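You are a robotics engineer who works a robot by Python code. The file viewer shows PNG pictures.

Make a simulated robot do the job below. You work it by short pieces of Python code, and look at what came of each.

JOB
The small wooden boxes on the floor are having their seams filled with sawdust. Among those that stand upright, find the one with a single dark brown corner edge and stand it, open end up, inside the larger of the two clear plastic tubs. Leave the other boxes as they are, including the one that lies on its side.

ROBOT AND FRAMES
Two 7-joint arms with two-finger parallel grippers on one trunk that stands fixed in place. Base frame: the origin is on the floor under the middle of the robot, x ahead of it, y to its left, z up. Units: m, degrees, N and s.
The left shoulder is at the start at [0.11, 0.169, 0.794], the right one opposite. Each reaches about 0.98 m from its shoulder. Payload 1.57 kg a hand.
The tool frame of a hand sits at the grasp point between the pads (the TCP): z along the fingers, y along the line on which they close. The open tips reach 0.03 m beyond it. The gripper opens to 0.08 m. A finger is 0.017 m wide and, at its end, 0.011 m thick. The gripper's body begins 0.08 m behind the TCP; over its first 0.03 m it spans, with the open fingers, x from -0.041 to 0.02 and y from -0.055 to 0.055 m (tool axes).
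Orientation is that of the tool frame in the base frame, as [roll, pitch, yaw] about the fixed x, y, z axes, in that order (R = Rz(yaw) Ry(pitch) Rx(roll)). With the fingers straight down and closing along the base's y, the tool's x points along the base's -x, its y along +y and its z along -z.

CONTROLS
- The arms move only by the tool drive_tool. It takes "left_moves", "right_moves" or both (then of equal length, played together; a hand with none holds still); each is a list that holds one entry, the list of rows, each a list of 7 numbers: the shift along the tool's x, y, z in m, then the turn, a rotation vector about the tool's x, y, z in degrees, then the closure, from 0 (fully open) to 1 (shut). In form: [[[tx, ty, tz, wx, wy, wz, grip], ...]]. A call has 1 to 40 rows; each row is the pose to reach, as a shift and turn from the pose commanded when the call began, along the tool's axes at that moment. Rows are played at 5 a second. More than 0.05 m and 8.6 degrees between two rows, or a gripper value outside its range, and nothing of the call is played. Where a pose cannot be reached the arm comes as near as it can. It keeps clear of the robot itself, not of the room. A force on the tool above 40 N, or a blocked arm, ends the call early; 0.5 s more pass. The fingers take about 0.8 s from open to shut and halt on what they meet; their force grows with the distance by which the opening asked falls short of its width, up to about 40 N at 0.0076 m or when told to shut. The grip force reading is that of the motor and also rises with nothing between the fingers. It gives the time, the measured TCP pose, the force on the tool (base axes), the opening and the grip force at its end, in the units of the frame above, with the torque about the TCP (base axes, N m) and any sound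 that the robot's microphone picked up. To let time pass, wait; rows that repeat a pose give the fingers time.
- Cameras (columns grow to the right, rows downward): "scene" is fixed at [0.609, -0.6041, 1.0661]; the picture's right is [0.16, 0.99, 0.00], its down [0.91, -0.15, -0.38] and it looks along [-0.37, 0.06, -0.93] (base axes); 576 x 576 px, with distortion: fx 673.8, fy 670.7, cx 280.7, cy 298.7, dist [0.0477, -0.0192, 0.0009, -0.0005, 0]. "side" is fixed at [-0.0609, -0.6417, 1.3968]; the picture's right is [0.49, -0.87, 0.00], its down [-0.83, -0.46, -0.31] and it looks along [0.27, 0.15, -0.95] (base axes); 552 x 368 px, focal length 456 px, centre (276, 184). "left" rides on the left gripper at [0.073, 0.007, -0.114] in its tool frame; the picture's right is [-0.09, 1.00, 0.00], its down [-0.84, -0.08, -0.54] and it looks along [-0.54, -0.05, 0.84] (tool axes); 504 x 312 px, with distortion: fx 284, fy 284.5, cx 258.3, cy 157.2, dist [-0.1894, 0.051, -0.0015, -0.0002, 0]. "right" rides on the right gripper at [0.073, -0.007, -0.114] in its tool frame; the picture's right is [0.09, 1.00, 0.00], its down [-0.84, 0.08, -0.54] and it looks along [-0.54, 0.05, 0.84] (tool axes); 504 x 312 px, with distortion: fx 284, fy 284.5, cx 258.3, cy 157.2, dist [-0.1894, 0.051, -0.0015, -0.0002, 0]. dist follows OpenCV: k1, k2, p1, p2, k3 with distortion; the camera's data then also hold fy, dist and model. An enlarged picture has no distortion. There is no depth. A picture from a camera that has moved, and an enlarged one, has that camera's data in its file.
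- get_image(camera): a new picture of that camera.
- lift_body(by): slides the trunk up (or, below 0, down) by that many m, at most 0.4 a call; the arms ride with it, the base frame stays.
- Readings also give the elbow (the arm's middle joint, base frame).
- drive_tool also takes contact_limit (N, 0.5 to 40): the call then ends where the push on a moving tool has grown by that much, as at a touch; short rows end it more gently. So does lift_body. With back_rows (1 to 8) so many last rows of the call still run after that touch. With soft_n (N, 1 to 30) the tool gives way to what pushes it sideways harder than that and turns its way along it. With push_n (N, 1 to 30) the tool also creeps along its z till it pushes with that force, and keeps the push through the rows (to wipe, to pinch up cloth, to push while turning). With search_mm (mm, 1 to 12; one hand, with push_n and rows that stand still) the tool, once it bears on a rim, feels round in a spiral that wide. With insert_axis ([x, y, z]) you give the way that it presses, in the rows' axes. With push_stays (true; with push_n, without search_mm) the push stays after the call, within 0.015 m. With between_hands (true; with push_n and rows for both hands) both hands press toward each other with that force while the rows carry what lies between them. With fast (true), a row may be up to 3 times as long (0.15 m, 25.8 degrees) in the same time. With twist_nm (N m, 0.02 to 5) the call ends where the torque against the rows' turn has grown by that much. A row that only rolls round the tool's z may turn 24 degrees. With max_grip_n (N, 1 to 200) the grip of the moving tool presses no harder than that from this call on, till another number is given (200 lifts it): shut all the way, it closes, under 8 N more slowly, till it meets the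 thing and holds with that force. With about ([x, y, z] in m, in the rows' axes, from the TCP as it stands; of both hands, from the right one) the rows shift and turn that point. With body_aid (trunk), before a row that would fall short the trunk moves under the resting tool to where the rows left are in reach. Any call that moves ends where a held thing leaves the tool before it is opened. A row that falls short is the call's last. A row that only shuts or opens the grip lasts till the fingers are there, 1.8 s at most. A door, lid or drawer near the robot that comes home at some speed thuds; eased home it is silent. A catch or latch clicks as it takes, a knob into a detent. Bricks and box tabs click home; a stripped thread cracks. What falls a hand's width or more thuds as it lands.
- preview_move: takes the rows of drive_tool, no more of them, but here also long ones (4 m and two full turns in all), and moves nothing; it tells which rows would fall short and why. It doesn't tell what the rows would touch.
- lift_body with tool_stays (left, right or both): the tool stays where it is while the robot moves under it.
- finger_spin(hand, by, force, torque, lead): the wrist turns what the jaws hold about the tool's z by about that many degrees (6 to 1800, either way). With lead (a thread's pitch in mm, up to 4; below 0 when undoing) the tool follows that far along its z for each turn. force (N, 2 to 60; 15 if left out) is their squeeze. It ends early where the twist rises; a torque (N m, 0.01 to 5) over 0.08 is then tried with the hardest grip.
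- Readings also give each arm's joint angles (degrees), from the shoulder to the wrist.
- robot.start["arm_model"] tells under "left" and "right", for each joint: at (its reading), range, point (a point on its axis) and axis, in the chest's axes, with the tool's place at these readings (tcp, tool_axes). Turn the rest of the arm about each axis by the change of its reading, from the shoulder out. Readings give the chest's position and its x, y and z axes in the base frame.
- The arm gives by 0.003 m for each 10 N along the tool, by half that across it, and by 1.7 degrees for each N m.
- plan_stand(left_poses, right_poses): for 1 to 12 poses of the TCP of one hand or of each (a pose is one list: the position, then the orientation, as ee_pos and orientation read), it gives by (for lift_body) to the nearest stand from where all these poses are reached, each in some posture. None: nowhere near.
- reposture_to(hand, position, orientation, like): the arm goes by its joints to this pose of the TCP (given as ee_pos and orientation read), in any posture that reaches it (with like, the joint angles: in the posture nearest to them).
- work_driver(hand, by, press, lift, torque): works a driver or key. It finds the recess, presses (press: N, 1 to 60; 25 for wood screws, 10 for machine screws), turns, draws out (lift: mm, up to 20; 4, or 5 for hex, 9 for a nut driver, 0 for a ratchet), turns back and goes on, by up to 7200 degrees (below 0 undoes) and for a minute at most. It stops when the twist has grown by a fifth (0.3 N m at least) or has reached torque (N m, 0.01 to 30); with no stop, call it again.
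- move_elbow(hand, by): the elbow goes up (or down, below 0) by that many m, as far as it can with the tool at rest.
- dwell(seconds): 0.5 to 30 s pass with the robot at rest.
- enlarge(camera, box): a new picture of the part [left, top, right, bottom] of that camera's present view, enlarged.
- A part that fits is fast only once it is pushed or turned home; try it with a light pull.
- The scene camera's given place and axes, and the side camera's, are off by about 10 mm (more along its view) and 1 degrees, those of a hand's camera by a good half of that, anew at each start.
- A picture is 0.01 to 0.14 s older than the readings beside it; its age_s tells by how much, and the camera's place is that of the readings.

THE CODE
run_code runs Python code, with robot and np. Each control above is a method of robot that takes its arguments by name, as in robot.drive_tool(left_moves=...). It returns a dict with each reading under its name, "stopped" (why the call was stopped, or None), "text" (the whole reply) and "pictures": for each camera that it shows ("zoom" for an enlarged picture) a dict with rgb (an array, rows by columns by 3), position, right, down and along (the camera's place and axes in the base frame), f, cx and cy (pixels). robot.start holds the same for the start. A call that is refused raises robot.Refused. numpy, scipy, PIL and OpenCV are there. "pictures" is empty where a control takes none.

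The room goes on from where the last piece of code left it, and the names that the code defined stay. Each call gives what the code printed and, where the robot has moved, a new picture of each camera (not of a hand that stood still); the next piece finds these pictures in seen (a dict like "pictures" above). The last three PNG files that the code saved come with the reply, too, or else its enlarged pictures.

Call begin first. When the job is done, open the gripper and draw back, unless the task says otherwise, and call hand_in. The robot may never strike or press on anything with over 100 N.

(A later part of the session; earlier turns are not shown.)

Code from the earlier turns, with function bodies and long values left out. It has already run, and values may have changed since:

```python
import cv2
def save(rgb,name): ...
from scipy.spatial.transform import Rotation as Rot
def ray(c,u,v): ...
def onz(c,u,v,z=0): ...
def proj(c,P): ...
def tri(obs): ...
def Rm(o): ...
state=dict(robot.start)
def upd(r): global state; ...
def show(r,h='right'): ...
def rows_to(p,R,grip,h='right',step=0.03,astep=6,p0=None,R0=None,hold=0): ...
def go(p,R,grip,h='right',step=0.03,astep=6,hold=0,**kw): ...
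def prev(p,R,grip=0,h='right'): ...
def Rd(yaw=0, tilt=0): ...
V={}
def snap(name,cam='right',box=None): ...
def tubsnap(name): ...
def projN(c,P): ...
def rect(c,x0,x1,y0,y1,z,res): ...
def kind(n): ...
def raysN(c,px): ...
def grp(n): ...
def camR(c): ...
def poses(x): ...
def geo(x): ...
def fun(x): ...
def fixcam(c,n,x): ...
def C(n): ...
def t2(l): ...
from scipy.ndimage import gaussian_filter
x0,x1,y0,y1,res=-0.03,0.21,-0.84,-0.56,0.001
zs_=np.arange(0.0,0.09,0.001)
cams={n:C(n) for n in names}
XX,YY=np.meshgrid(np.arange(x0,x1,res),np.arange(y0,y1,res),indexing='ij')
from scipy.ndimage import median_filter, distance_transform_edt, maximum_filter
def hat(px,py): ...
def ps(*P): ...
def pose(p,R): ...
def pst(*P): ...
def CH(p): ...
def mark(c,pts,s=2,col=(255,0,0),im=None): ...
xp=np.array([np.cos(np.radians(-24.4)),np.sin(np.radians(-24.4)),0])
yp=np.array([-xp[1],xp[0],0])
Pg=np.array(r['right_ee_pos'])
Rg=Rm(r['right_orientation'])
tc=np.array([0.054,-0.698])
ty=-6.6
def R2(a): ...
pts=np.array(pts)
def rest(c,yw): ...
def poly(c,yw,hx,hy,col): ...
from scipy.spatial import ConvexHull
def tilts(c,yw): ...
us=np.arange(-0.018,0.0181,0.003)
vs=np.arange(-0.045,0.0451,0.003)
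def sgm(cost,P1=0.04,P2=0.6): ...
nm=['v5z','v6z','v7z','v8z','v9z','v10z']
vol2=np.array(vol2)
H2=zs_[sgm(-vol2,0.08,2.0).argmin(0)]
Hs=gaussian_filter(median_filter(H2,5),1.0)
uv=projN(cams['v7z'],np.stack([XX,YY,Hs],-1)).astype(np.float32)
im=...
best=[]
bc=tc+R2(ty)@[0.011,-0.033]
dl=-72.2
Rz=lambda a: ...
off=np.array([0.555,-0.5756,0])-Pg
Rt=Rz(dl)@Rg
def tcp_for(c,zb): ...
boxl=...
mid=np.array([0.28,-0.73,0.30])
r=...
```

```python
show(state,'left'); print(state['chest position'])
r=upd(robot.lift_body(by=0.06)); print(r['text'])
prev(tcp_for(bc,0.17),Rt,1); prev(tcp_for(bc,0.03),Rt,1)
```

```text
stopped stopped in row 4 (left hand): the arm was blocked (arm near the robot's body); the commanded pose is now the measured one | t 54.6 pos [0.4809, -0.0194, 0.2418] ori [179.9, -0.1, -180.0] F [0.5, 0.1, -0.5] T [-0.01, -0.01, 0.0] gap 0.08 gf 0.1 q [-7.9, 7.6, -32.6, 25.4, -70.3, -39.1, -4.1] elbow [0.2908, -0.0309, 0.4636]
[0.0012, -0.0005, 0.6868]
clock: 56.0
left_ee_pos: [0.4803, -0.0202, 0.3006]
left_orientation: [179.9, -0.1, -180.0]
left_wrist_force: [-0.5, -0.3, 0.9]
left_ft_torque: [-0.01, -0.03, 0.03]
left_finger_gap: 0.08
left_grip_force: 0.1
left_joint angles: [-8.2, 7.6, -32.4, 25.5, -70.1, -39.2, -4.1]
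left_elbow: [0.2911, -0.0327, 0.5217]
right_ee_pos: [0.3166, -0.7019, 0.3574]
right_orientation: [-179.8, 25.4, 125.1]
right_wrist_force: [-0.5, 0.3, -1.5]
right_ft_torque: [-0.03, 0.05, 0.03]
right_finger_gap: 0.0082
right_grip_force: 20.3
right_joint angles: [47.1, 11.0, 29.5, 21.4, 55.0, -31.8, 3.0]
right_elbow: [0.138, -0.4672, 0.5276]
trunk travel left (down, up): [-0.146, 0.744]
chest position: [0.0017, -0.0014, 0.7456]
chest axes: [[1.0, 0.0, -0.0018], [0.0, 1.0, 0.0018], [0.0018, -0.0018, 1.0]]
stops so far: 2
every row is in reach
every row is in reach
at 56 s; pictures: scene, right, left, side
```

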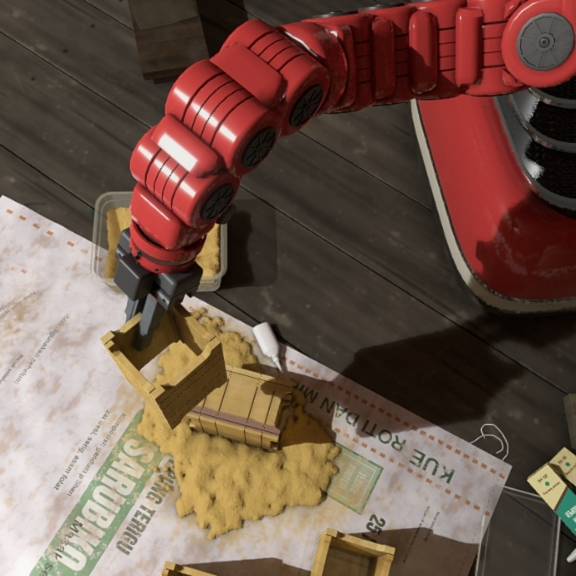

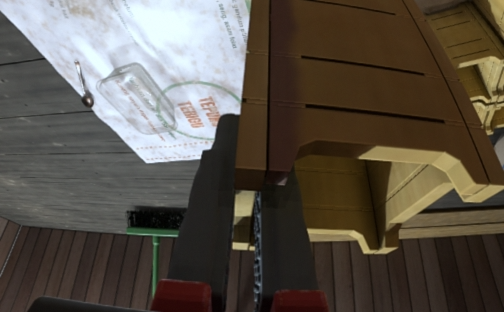

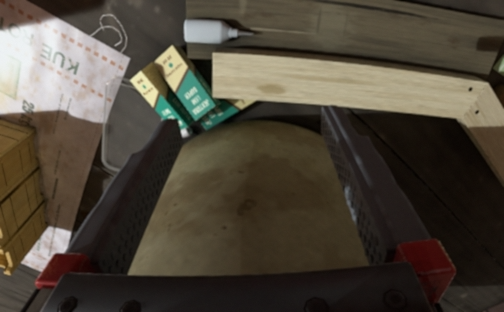

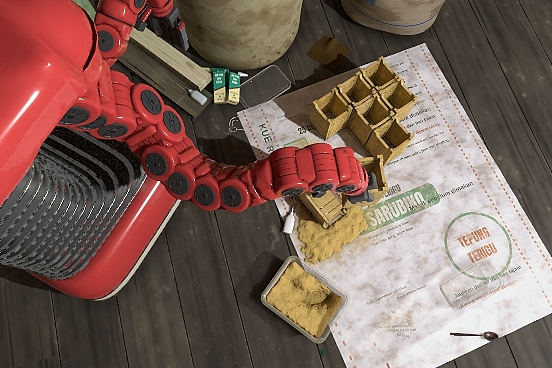

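```python
r=go(tcp_for(bc,0.19),Rt,1,step=0.02,astep=3)
if not r['stopped']:
    r=go(tcp_for(bc,0.105),Rt,1,step=0.01,hold=3); print(r.get('right_mean force'))
def boxpts(): return np.array(state['right_ee_pos'])+boxl@Rm(state['right_orientation']).T
def check():
    B=boxpts(); print('box bottom centre',B[:4].mean(0))
    foot=np.c_[np.array([[-1,-1],[-1,1],[1,1],[1,-1]])*0.044@R2(ty).T+bc,[0.05]*4]
    snap('sc_p','scene',box=[60,130,250,320]); c=C('sc_p'); im=mark(c,B); im=mark(c,foot,col=(0,255,0),im=im); save(im,'a.png')
    snap('sd_p','side',box=[240,245,390,355]); c=C('sd_p'); im=mark(c,B); im=mark(c,foot,col=(0,255,0),im=im); save(im,'b.png')
check()
```

```text
stopped None | t 59.9 pos [0.0219, -0.7253, 0.2997] ori [-180.0, 24.9, 82.9] F [0.1, -0.7, -2.5] T [0.01, 0.1, 0.01] gap 0.0082 gf 19.9 q [65.6, 8.2, 34.8, 19.4, 56.9, -28.7, 18.1] elbow [-0.0006, -0.4269, 0.5013]
stopped None | t 62.5 pos [0.0223, -0.7251, 0.215] ori [179.9, 24.9, 83.0] F [-0.4, 0.4, -1.5] T [-0.01, 0.07, 0.0] gap 0.0082 gf 20.2 q [59.6, 7.0, 31.1, 15.5, 50.7, -24.0, 13.5] elbow [0.0187, -0.4233, 0.4538]
[-0.41, -0.35, -2.25]
box bottom centre [ 0.0615 -0.7316  0.1051]
at 62 s; pictures: scene, right, side, a.png, b.png
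```

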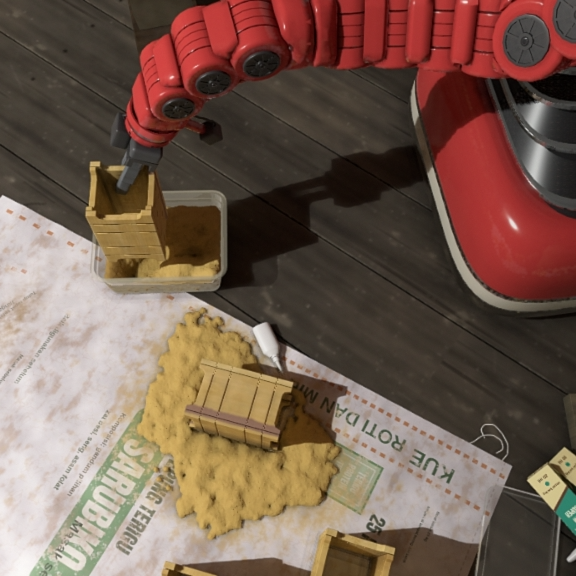

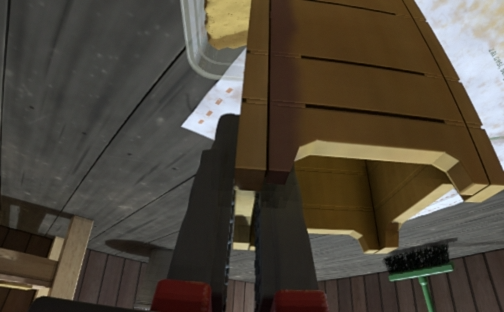

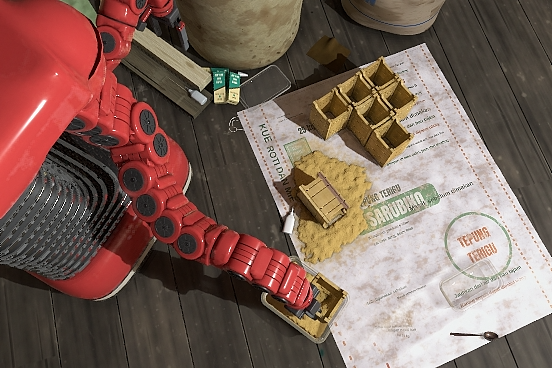

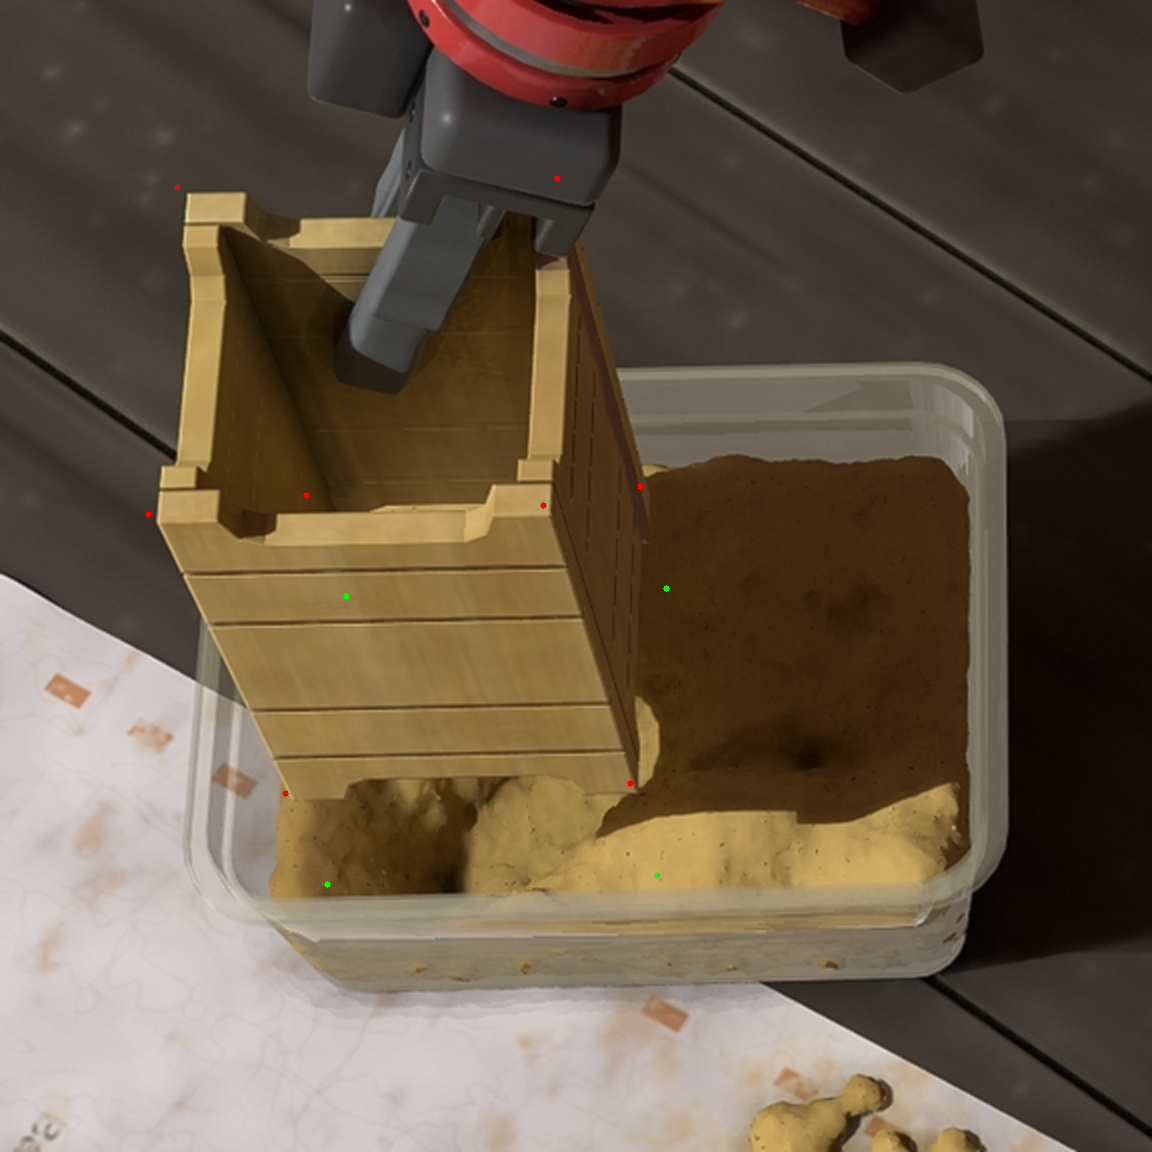

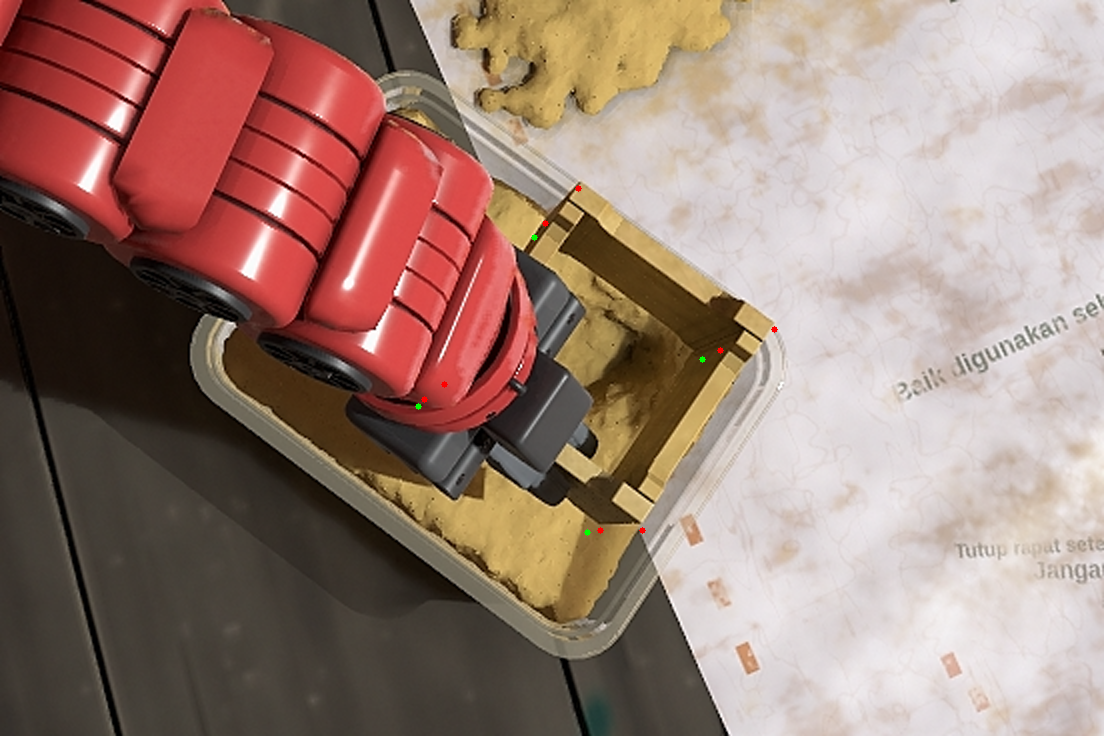

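```python
bc2=bc+[-0.001,-0.0015]
r=go(tcp_for(bc2,0.066),Rt,1,step=0.004,hold=3,contact_limit=3); print(r.get('right_mean force'))
if not r['stopped']:
    r=go(tcp_for(bc2,0.036),Rt,1,step=0.001,hold=3,contact_limit=2.5); print(r['text'])
check()
```

```text
stopped None | t 65.2 pos [0.0207, -0.7265, 0.1772] ori [180.0, 25.4, 83.3] F [0.3, -0.6, -1.4] T [0.04, 0.06, -0.02] gap 0.0082 gf 19.8 q [57.2, 7.4, 28.8, 12.8, 47.8, -21.3, 8.4] elbow [0.0296, -0.4261, 0.4371]
[-0.35, 0.11, -2.21]
stopped None | t 72.4 pos [0.0224, -0.7289, 0.1457] ori [180.0, 25.4, 83.3] F [-0.1, 1.0, -1.7] T [-0.02, 0.07, -0.03] gap 0.0082 gf 19.9 q [56.0, 8.5, 26.6, 10.2, 45.3, -19.1, 3.5] elbow [0.0443, -0.4334, 0.4216]
clock: 72.4
left_ee_pos: [0.4802, -0.0203, 0.3009]
left_orientation: [179.9, -0.1, -180.0]
left_wrist_force: [0.2, -0.8, 1.1]
left_mean force: [-0.11, 0.29, -0.1]
left_ft_torque: [-0.03, -0.01, 0.01]
left_finger_gap: 0.08
left_grip_force: 0.1
left_joint angles: [-8.3, 8.3, -34.2, 25.8, -74.7, -39.7, -5.6]
left_elbow: [0.2887, -0.0371, 0.5188]
right_ee_pos: [0.0224, -0.7289, 0.1457]
right_orientation: [180.0, 25.4, 83.3]
right_wrist_force: [-0.1, 1.0, -1.7]
right_mean force: [-0.04, -0.19, -1.78]
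right_ft_torque: [-0.02, 0.07, -0.03]
right_finger_gap: 0.0082
right_grip_force: 19.9
right_joint angles: [56.0, 8.5, 26.6, 10.2, 45.3, -19.1, 3.5]
right_elbow: [0.0443, -0.4334, 0.4216]
right joints allow a turn about the tool's z of: [290.0, -170.0]
trunk travel left (down, up): [-0.124, 0.766]
chest position: [0.0026, -0.0016, 0.7235]
chest axes: [[1.0, 0.0, -0.0013], [0.0, 1.0, 0.0018], [0.0013, -0.0018, 1.0]]
stops so far: 2
box bottom centre [ 0.0613 -0.7362  0.0357]
at 73 s; pictures: scene, right, side, a.png, b.png
```

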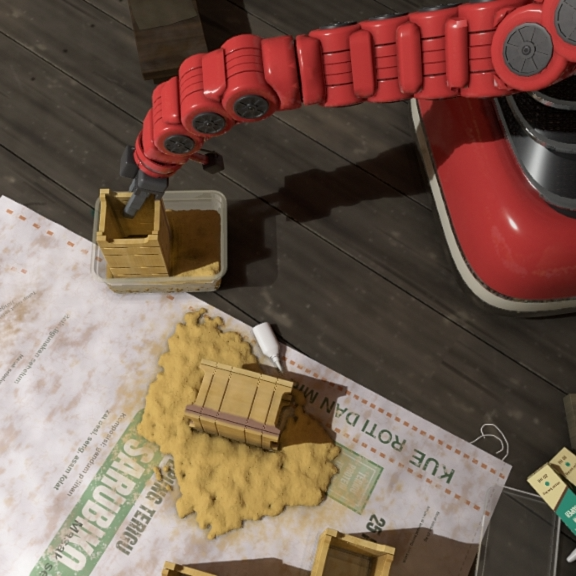

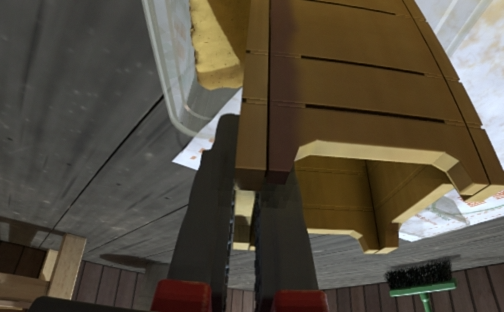

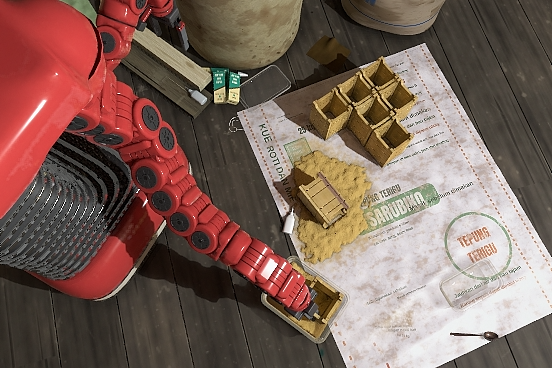

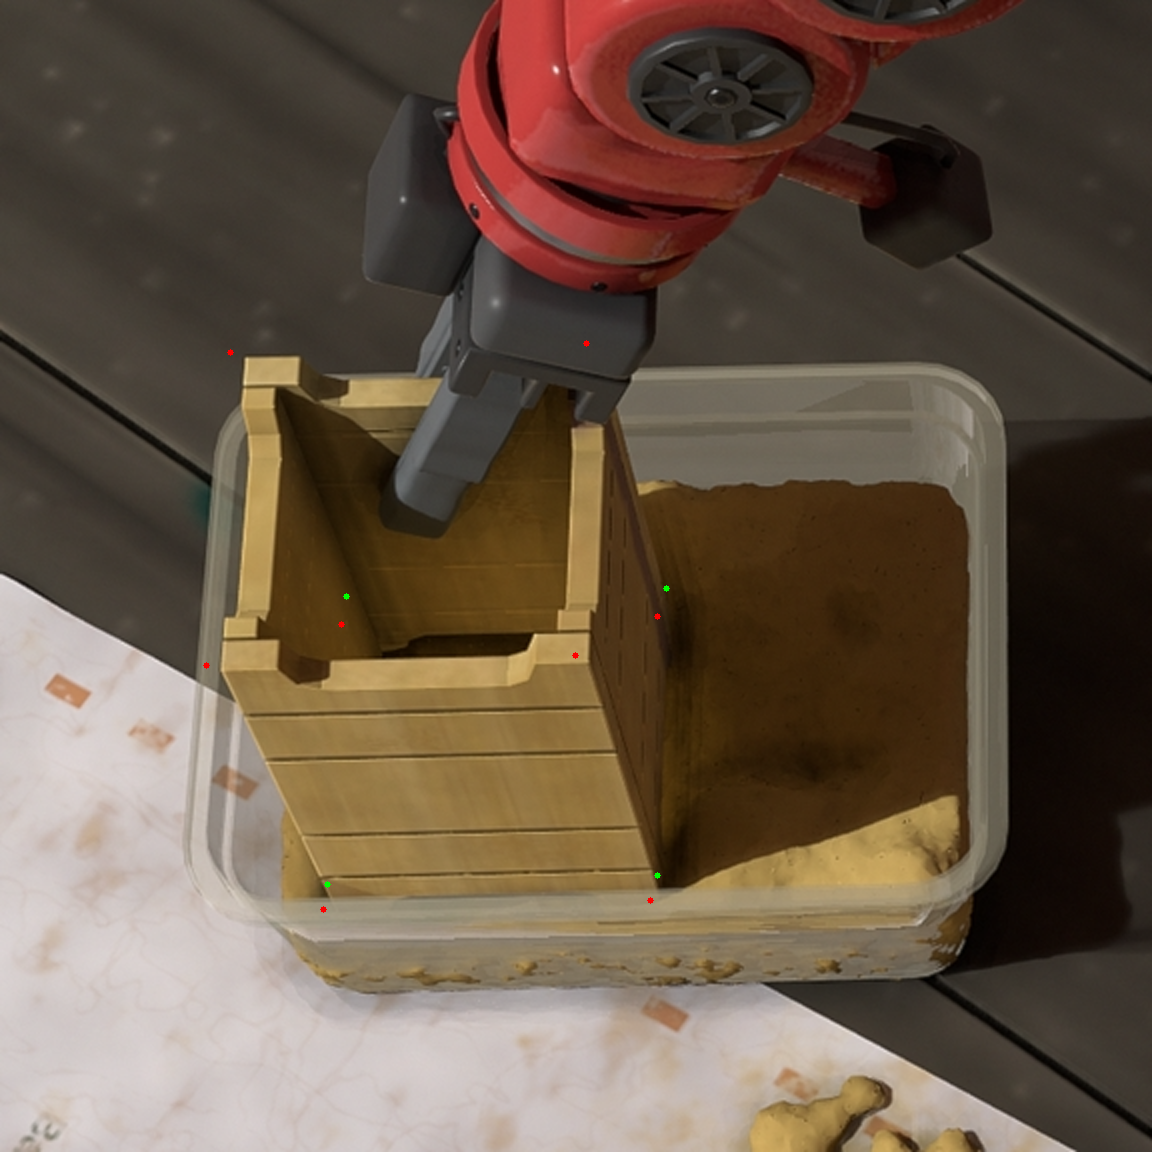

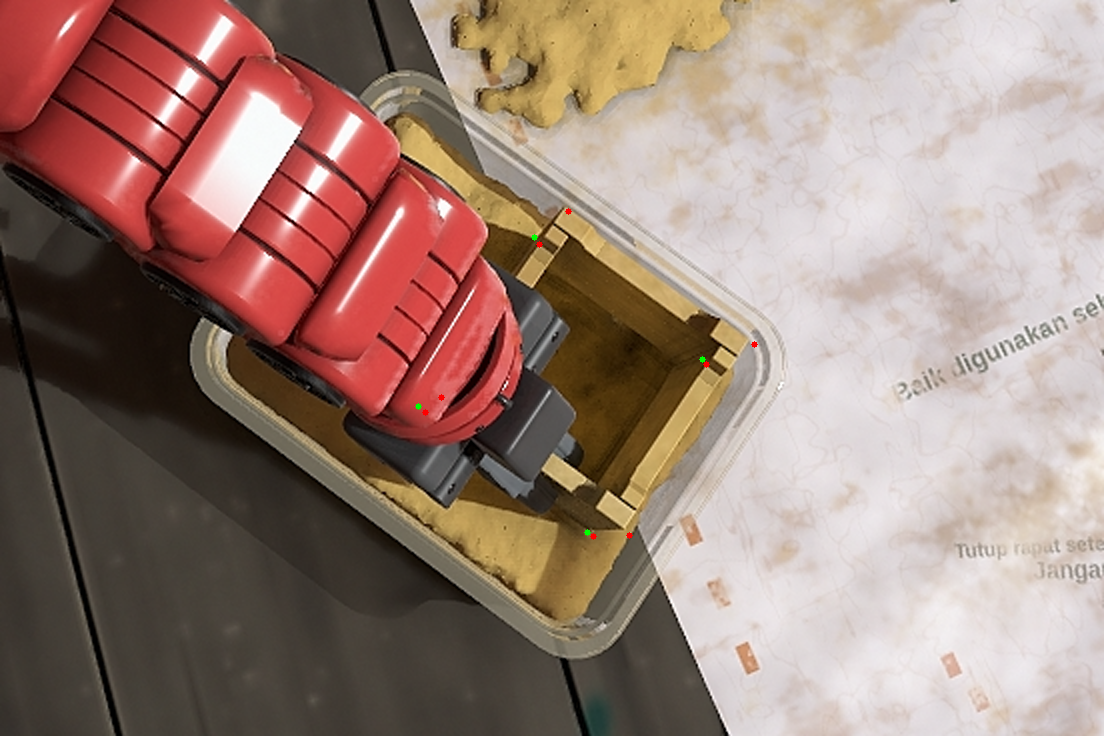

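```python
def mf(t=1.5):
    r=upd(robot.dwell(seconds=t)); return r.get('right_mean force'),r.get('right_ft_torque')
print(mf())
bc3=tc+R2(ty)@[0.007,-0.028]
for zb,cc in ((0.031,(bc2+bc3)/2),(0.026,bc3),(0.021,bc3)):
    r=go(tcp_for(cc,zb),Rt,1,step=0.001,contact_limit=2.5)
    f=mf(); print(zb,boxpts()[:4].mean(0),f)
    if r['stopped'] or f[0][2]>-0.2: break
check()
```

```text
([-0.16, -0.03, -1.67], [0.0, 0.07, -0.04])
stopped None | t 79.6 pos [0.0183, -0.723, 0.1411] ori [-180.0, 24.7, 83.2] F [0.6, -0.6, -2.1] T [-0.01, 0.0, 0.03] gap 0.0082 gf 19.6 q [56.1, 8.2, 26.6, 10.4, 45.7, -19.2, 3.9] elbow [0.0429, -0.4303, 0.4211]
0.031 [ 0.0574 -0.7291  0.0311] ([0.17, -0.15, -1.57], [-0.02, 0.06, -0.02])
stopped None | t 83.1 pos [0.02, -0.7183, 0.1363] ori [179.9, 25.2, 82.9] F [-0.3, 0.0, -2.1] T [-0.05, 0.06, -0.01] gap 0.0082 gf 20.0 q [56.0, 7.7, 26.6, 10.6, 46.0, -18.9, 5.3] elbow [0.0415, -0.4237, 0.4186]
0.026 [ 0.0591 -0.7254  0.0264] ([-0.09, -0.18, -1.32], [-0.03, 0.06, 0.01])
stopped None | t 86.4 pos [0.018, -0.7196, 0.1298] ori [-179.8, 25.0, 82.9] F [-0.2, 0.7, -0.5] T [0.01, 0.02, 0.01] gap 0.0082 gf 19.9 q [56.0, 8.3, 26.0, 9.7, 45.3, -18.3, 3.0] elbow [0.047, -0.429, 0.4138]
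0.021 [ 0.0571 -0.7269  0.0201] ([0.05, -0.02, -0.73], [0.0, 0.05, 0.03])
box bottom centre [ 0.0571 -0.7269  0.0201]
at 89 s; pictures: scene, right, side, a.png, b.png
```

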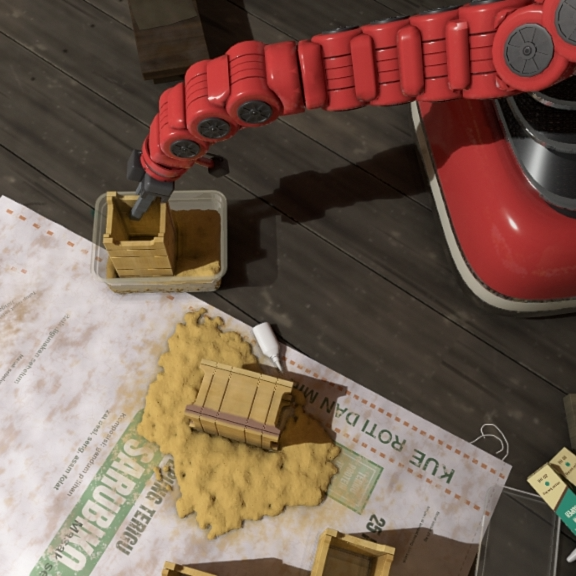

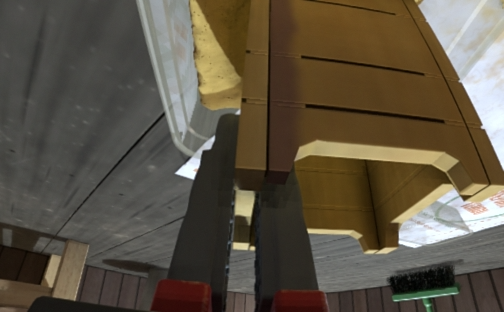

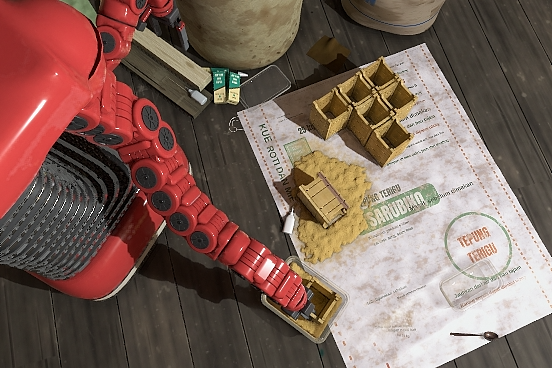

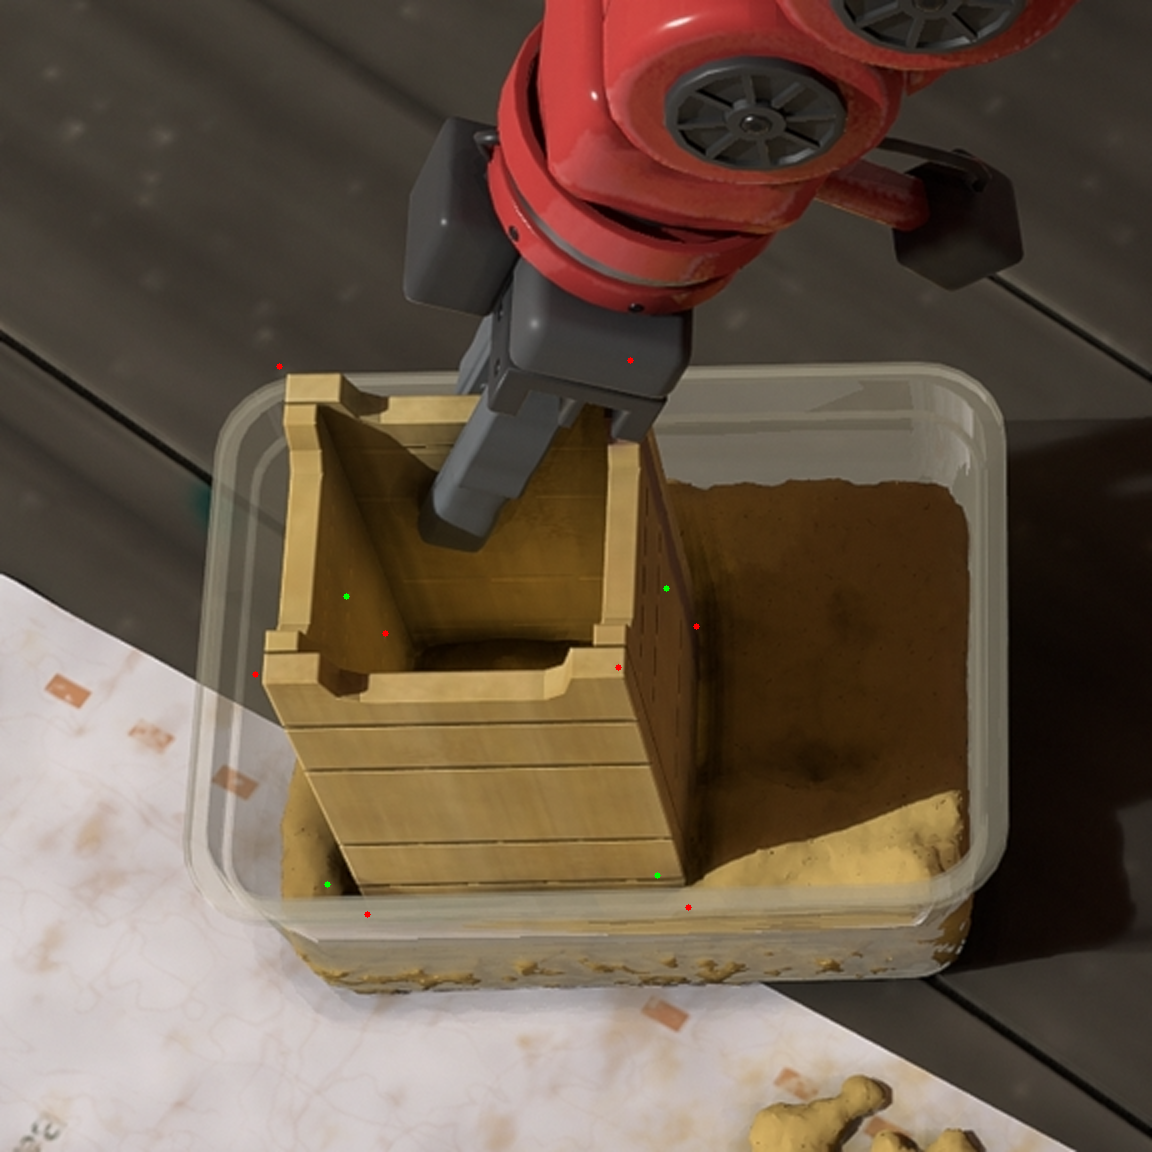

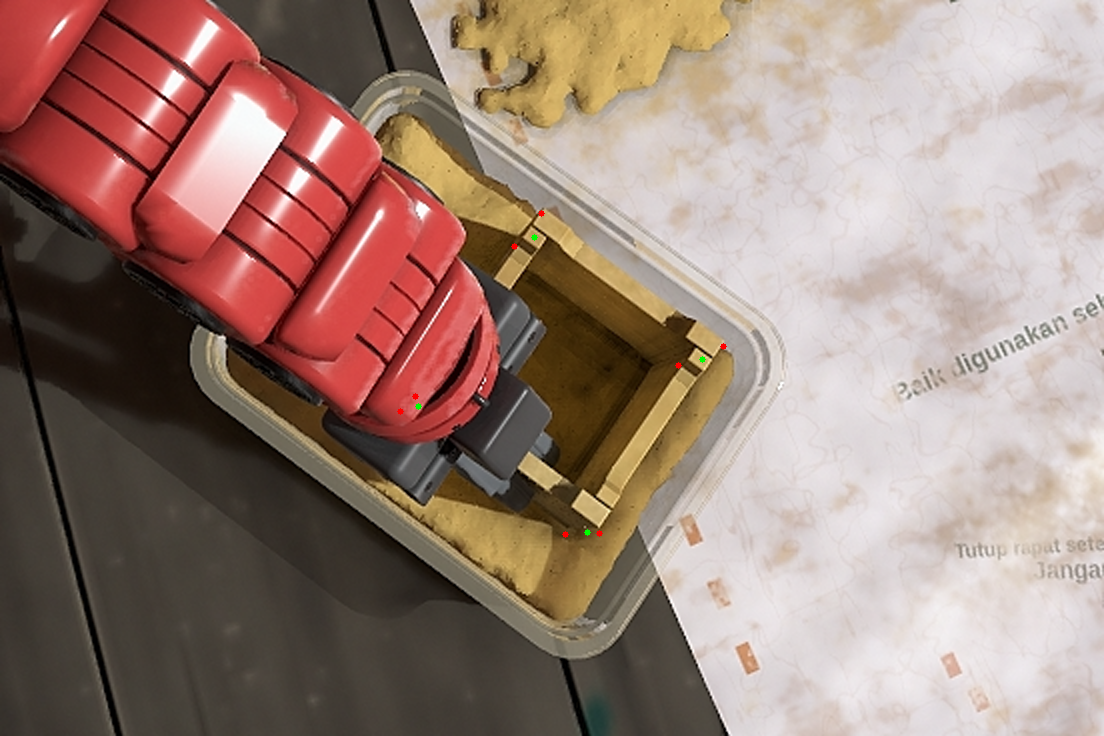

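```python
def shift(d,grip,n,**kw):
    R0=Rm(state['right_orientation']); v=R0.T@np.array(d,float)
    rows=[[*map(float,v*(i/n)),0,0,0,grip] for i in range(1,n+1)]
    r=upd(robot.drive_tool(right_moves=[rows],**kw)); show(r); return r
for k in range(6):
    r=shift([0,0,-0.003],1,4,contact_limit=3)
    f=mf(); print(boxpts()[:4].mean(0),f)
    if r['stopped'] or f[0][2]>1.2: break
check()
```

```text
stopped None | t 93.0 pos [0.0184, -0.7199, 0.1272] ori [179.9, 25.1, 82.9] F [-0.2, -0.4, -0.5] T [0.02, 0.01, 0.02] gap 0.0082 gf 19.3 q [56.0, 8.5, 25.7, 9.3, 45.0, -18.1, 2.3] elbow [0.0496, -0.4302, 0.4129]
[ 0.0573 -0.7267  0.0171] ([-0.01, -0.02, -0.47], [0.04, 0.05, 0.0])
stopped None | t 95.8 pos [0.0197, -0.7199, 0.1249] ori [-180.0, 25.1, 83.0] F [-0.3, 0.0, -0.8] T [-0.01, 0.03, 0.01] gap 0.0082 gf 19.8 q [56.0, 8.6, 25.5, 9.2, 44.9, -17.9, 2.0] elbow [0.0487, -0.4287, 0.4142]
[ 0.0587 -0.7268  0.0148] ([0.01, 0.03, -0.27], [-0.01, 0.02, 0.03])
stopped None | t 99.1 pos [0.0181, -0.7197, 0.1213] ori [-180.0, 25.1, 83.0] F [-0.2, -0.7, 0.3] T [0.04, 0.0, 0.0] gap 0.0082 gf 19.9 q [56.0, 8.9, 25.2, 8.8, 44.6, -17.6, 1.0] elbow [0.0492, -0.431, 0.4125]
[ 0.057  -0.7265  0.0113] ([-0.11, 0.02, 0.15], [0.02, 0.04, -0.02])
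stopped None | t 102.1 pos [0.0186, -0.7193, 0.1188] ori [179.9, 25.2, 82.8] F [0.7, -0.1, 0.9] T [-0.02, -0.01, 0.02] gap 0.0082 gf 19.5 q [56.2, 9.0, 25.0, 8.5, 44.5, -17.3, 0.3] elbow [0.0513, -0.4345, 0.4092]
[ 0.0576 -0.7263  0.0087] ([0.16, -0.03, 1.15], [0.01, -0.03, 0.0])
stopped None | t 104.8 pos [0.0201, -0.72, 0.1167] ori [179.8, 25.2, 82.8] F [-0.5, -0.3, 2.5] T [-0.04, -0.1, 0.02] gap 0.0082 gf 19.6 q [56.4, 9.2, 24.7, 8.2, 44.3, -17.1, -0.4] elbow [0.0524, -0.4354, 0.4102]
[ 0.0592 -0.7271  0.0068] ([-0.1, 0.17, 2.94], [-0.03, -0.07, -0.01])
box bottom centre [ 0.0592 -0.7271  0.0068]
at 107 s; pictures: scene, right, side, a.png, b.png
```

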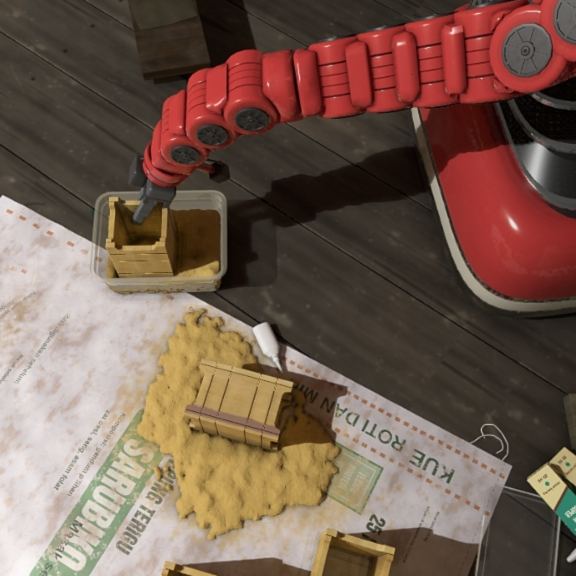

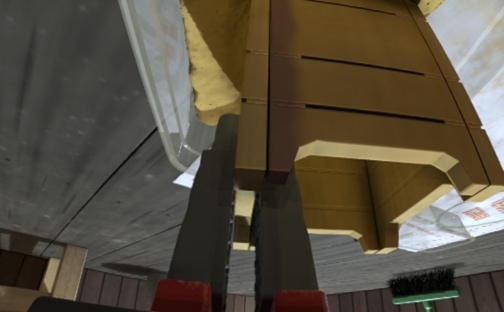

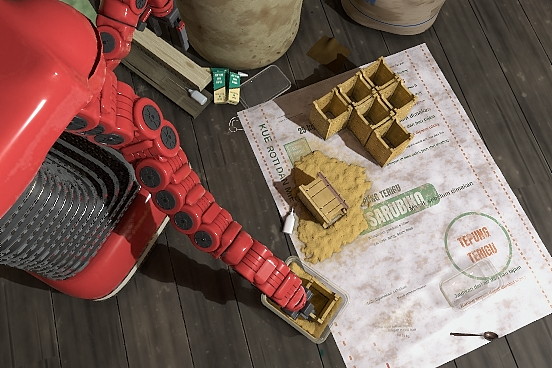

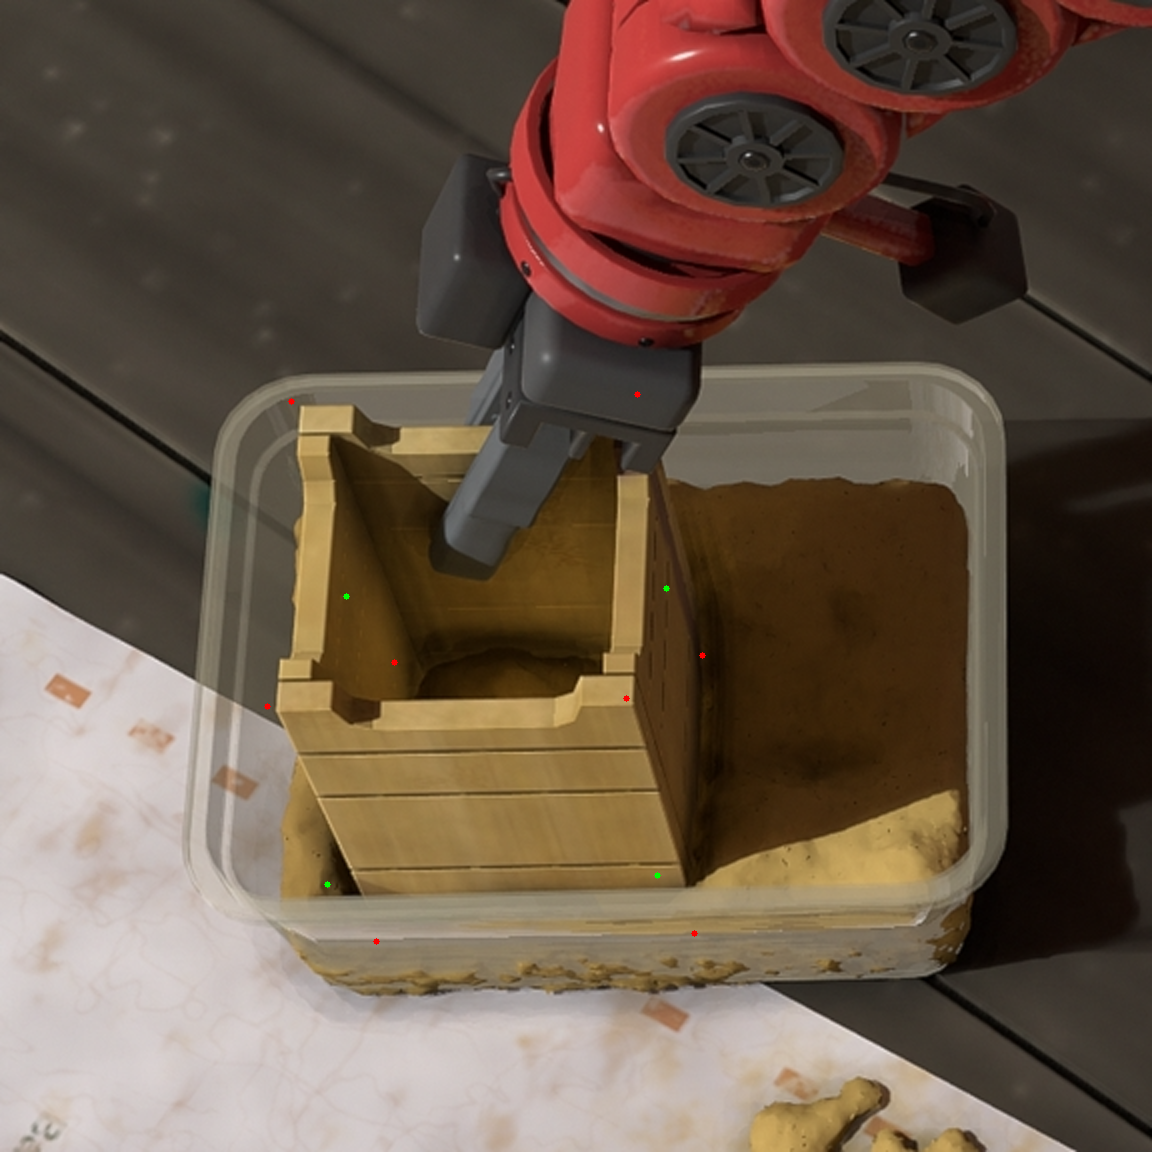

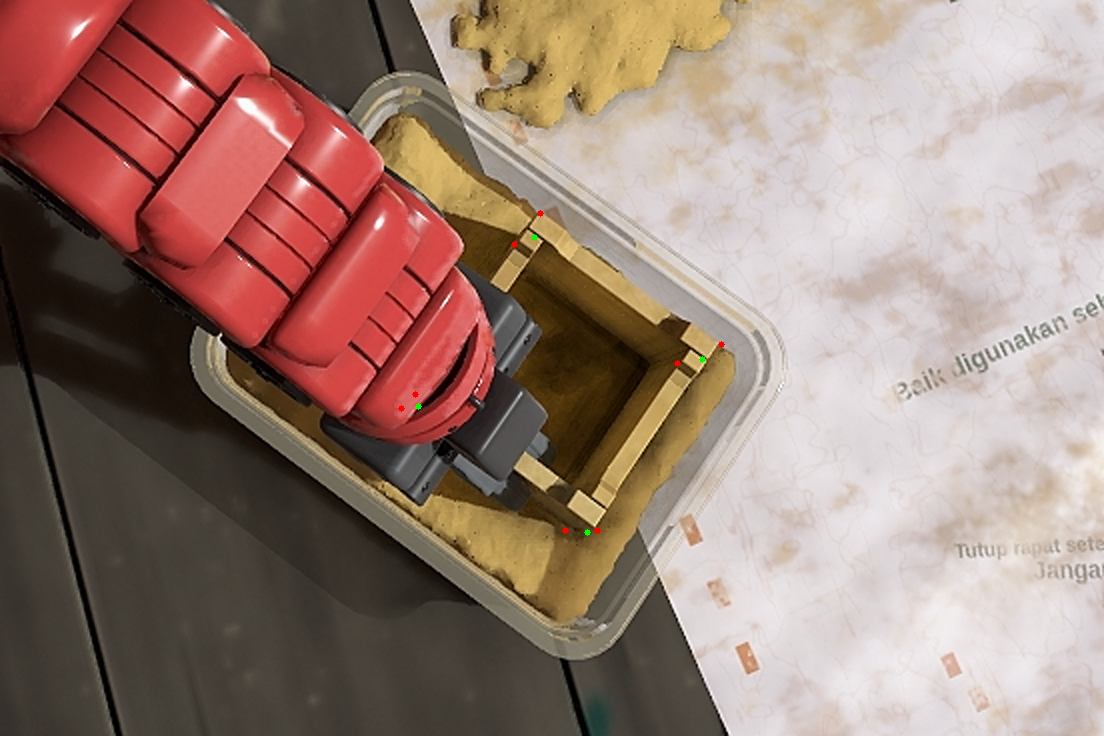

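```python
r=shift([0,0,0.0015],1,3); print(mf())
r=upd(robot.drive_tool(right_moves=[[[0,0,0,0,0,0,gv] for gv in (0.9,0.87,0.82,0.75,0.68,0.6,0.6,0.6)]])); show(r); print(r.get('right_mean force'))
r=shift([0,0,0.11],0.6,14,contact_limit=3)
check()
```

```text
stopped None | t 111.0 pos [0.019, -0.72, 0.1171] ori [179.9, 25.2, 82.8] F [0.2, 0.5, 0.4] T [-0.03, 0.02, -0.01] gap 0.0082 gf 19.4 q [56.2, 9.1, 24.8, 8.3, 44.3, -17.2, 0.0] elbow [0.0497, -0.4297, 0.4086]
([0.06, 0.35, 0.79], [0.01, 0.0, -0.02])
stopped None | t 115.0 pos [0.019, -0.7183, 0.1163] ori [-179.8, 25.0, 83.0] F [-0.6, -0.1, 0.0] T [0.0, 0.01, 0.02] gap 0.0322 gf 0.1 q [55.9, 9.1, 24.9, 8.2, 44.0, -17.2, 0.1] elbow [0.0571, -0.4305, 0.4111]
[-0.02, 0.03, 0.07]
stopped None | t 119.8 pos [0.0195, -0.7198, 0.2248] ori [-179.8, 25.0, 83.0] F [0.4, 0.7, 0.0] T [0.0, -0.01, 0.06] gap 0.0322 gf 0.1 q [60.7, 6.5, 32.2, 16.5, 52.5, -24.6, 15.2] elbow [0.0101, -0.4195, 0.4613]
box bottom centre [ 0.0581 -0.7265  0.1147]
at 121 s; pictures: scene, right, side, a.png, b.png
```

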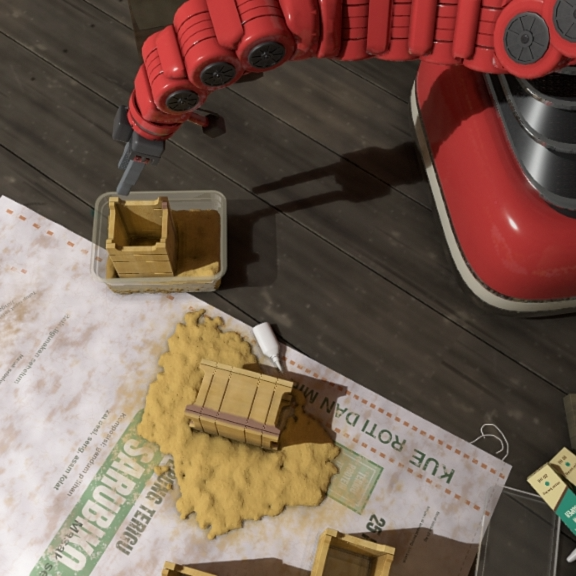

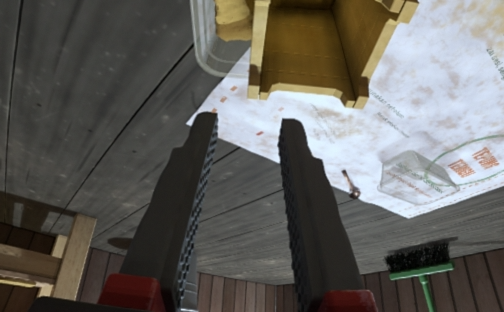

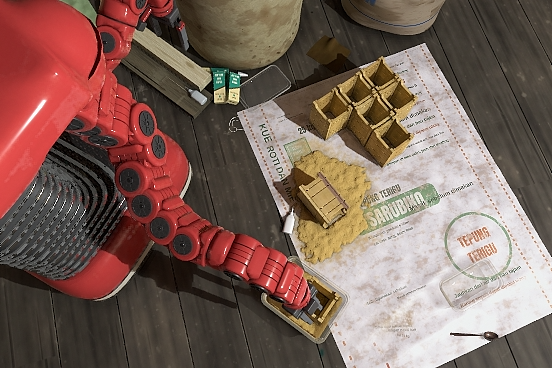

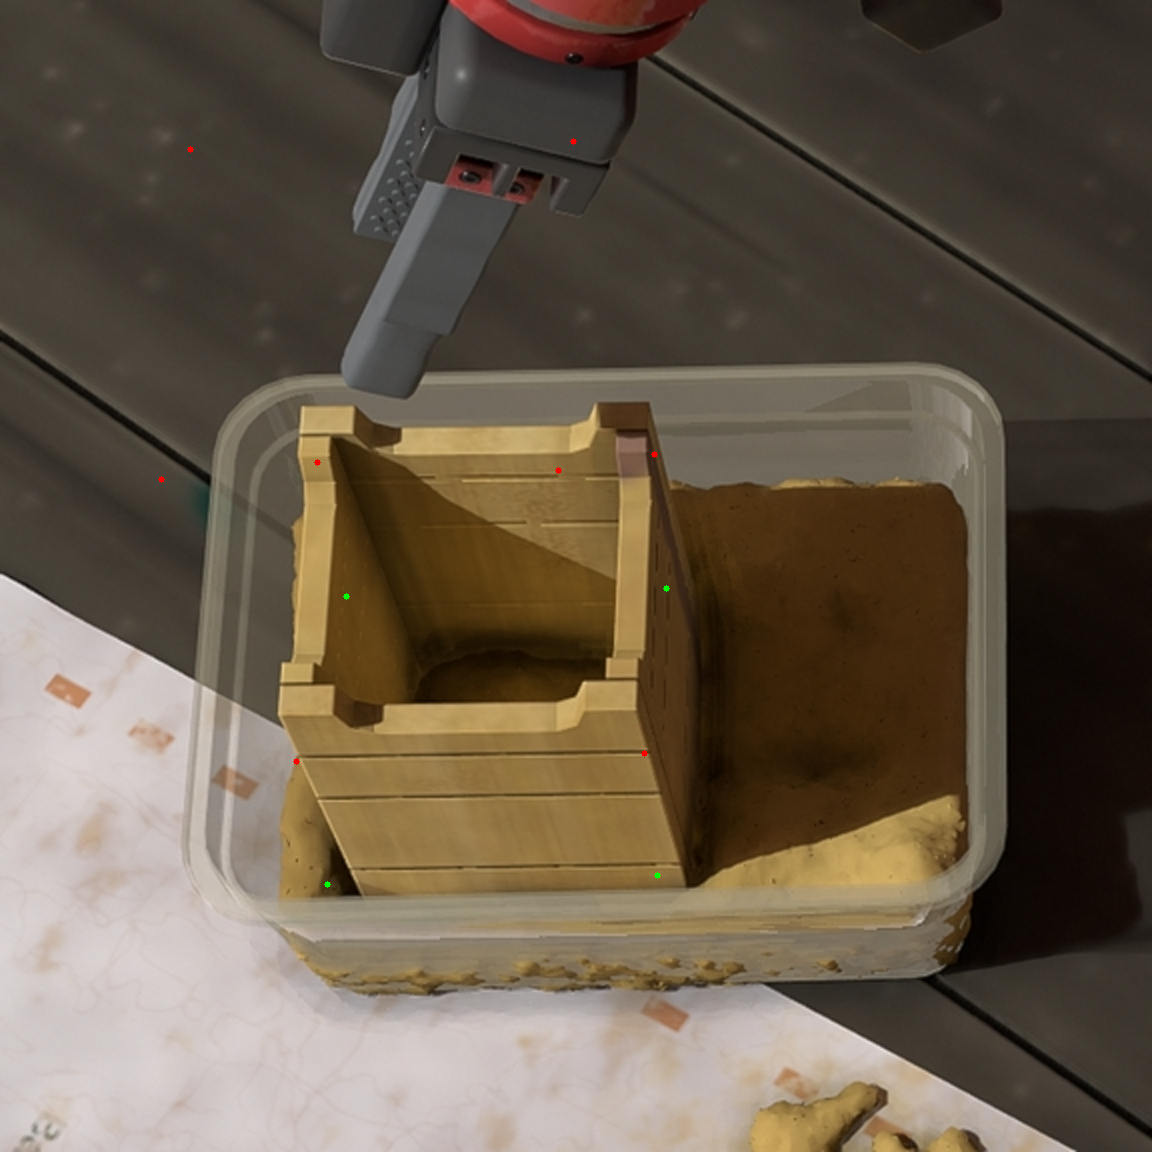

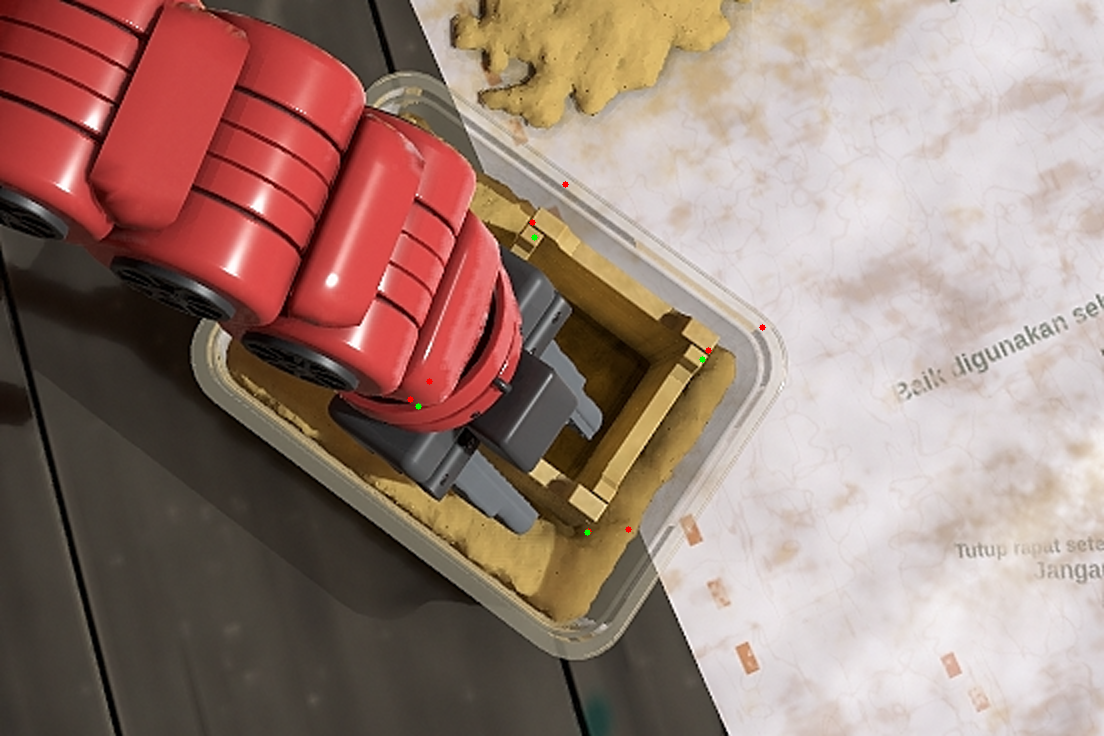

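```python
r=upd(robot.lift_body(by=0.12)); show(r)
t=[0.22,-0.62,0.42]; R=Rd(-60,-20)
r=prev(t,R)
if 'every row' in r['text']: go(t,R,0,step=0.025,hold=2)
upd(robot.dwell(seconds=5))
snap('sc_e','scene',box=[60,130,250,320]); snap('sd_e','side',box=[240,245,390,355])
save(cv2.resize(V['sc_e']['rgb'],None,fx=2,fy=2,interpolation=cv2.INTER_CUBIC),'a.png'); save(cv2.resize(V['sd_e']['rgb'],None,fx=2,fy=2,interpolation=cv2.INTER_CUBIC),'b.png')
p=snap('sd_b2','side',box=[230,60,420,186])
save(np.vstack([V['sd_b']['rgb'],p['rgb']]),'c.png')
```

```text
stopped None | t 126.0 pos [0.0191, -0.7193, 0.3461] ori [-179.8, 25.0, 83.0] F [-1.2, 0.6, 0.4] T [0.03, 0.01, 0.0] gap 0.0322 gf 0.1 q [66.2, 7.2, 29.3, 17.8, 47.5, -25.6, 14.9] elbow [0.0094, -0.4189, 0.5718]
every row is in reach
stopped None | t 128.8 pos [0.2195, -0.6191, 0.4201] ori [-179.9, 20.1, 120.1] F [-0.3, 0.0, -1.5] T [0.03, 0.01, 0.01] gap 0.08 gf 0.1 q [71.0, 6.4, 28.2, 29.6, 62.9, -34.4, 14.5] elbow [0.043, -0.4102, 0.5981]
at 136 s; pictures: scene, right, left, side, a.png, b.png, c.png
```

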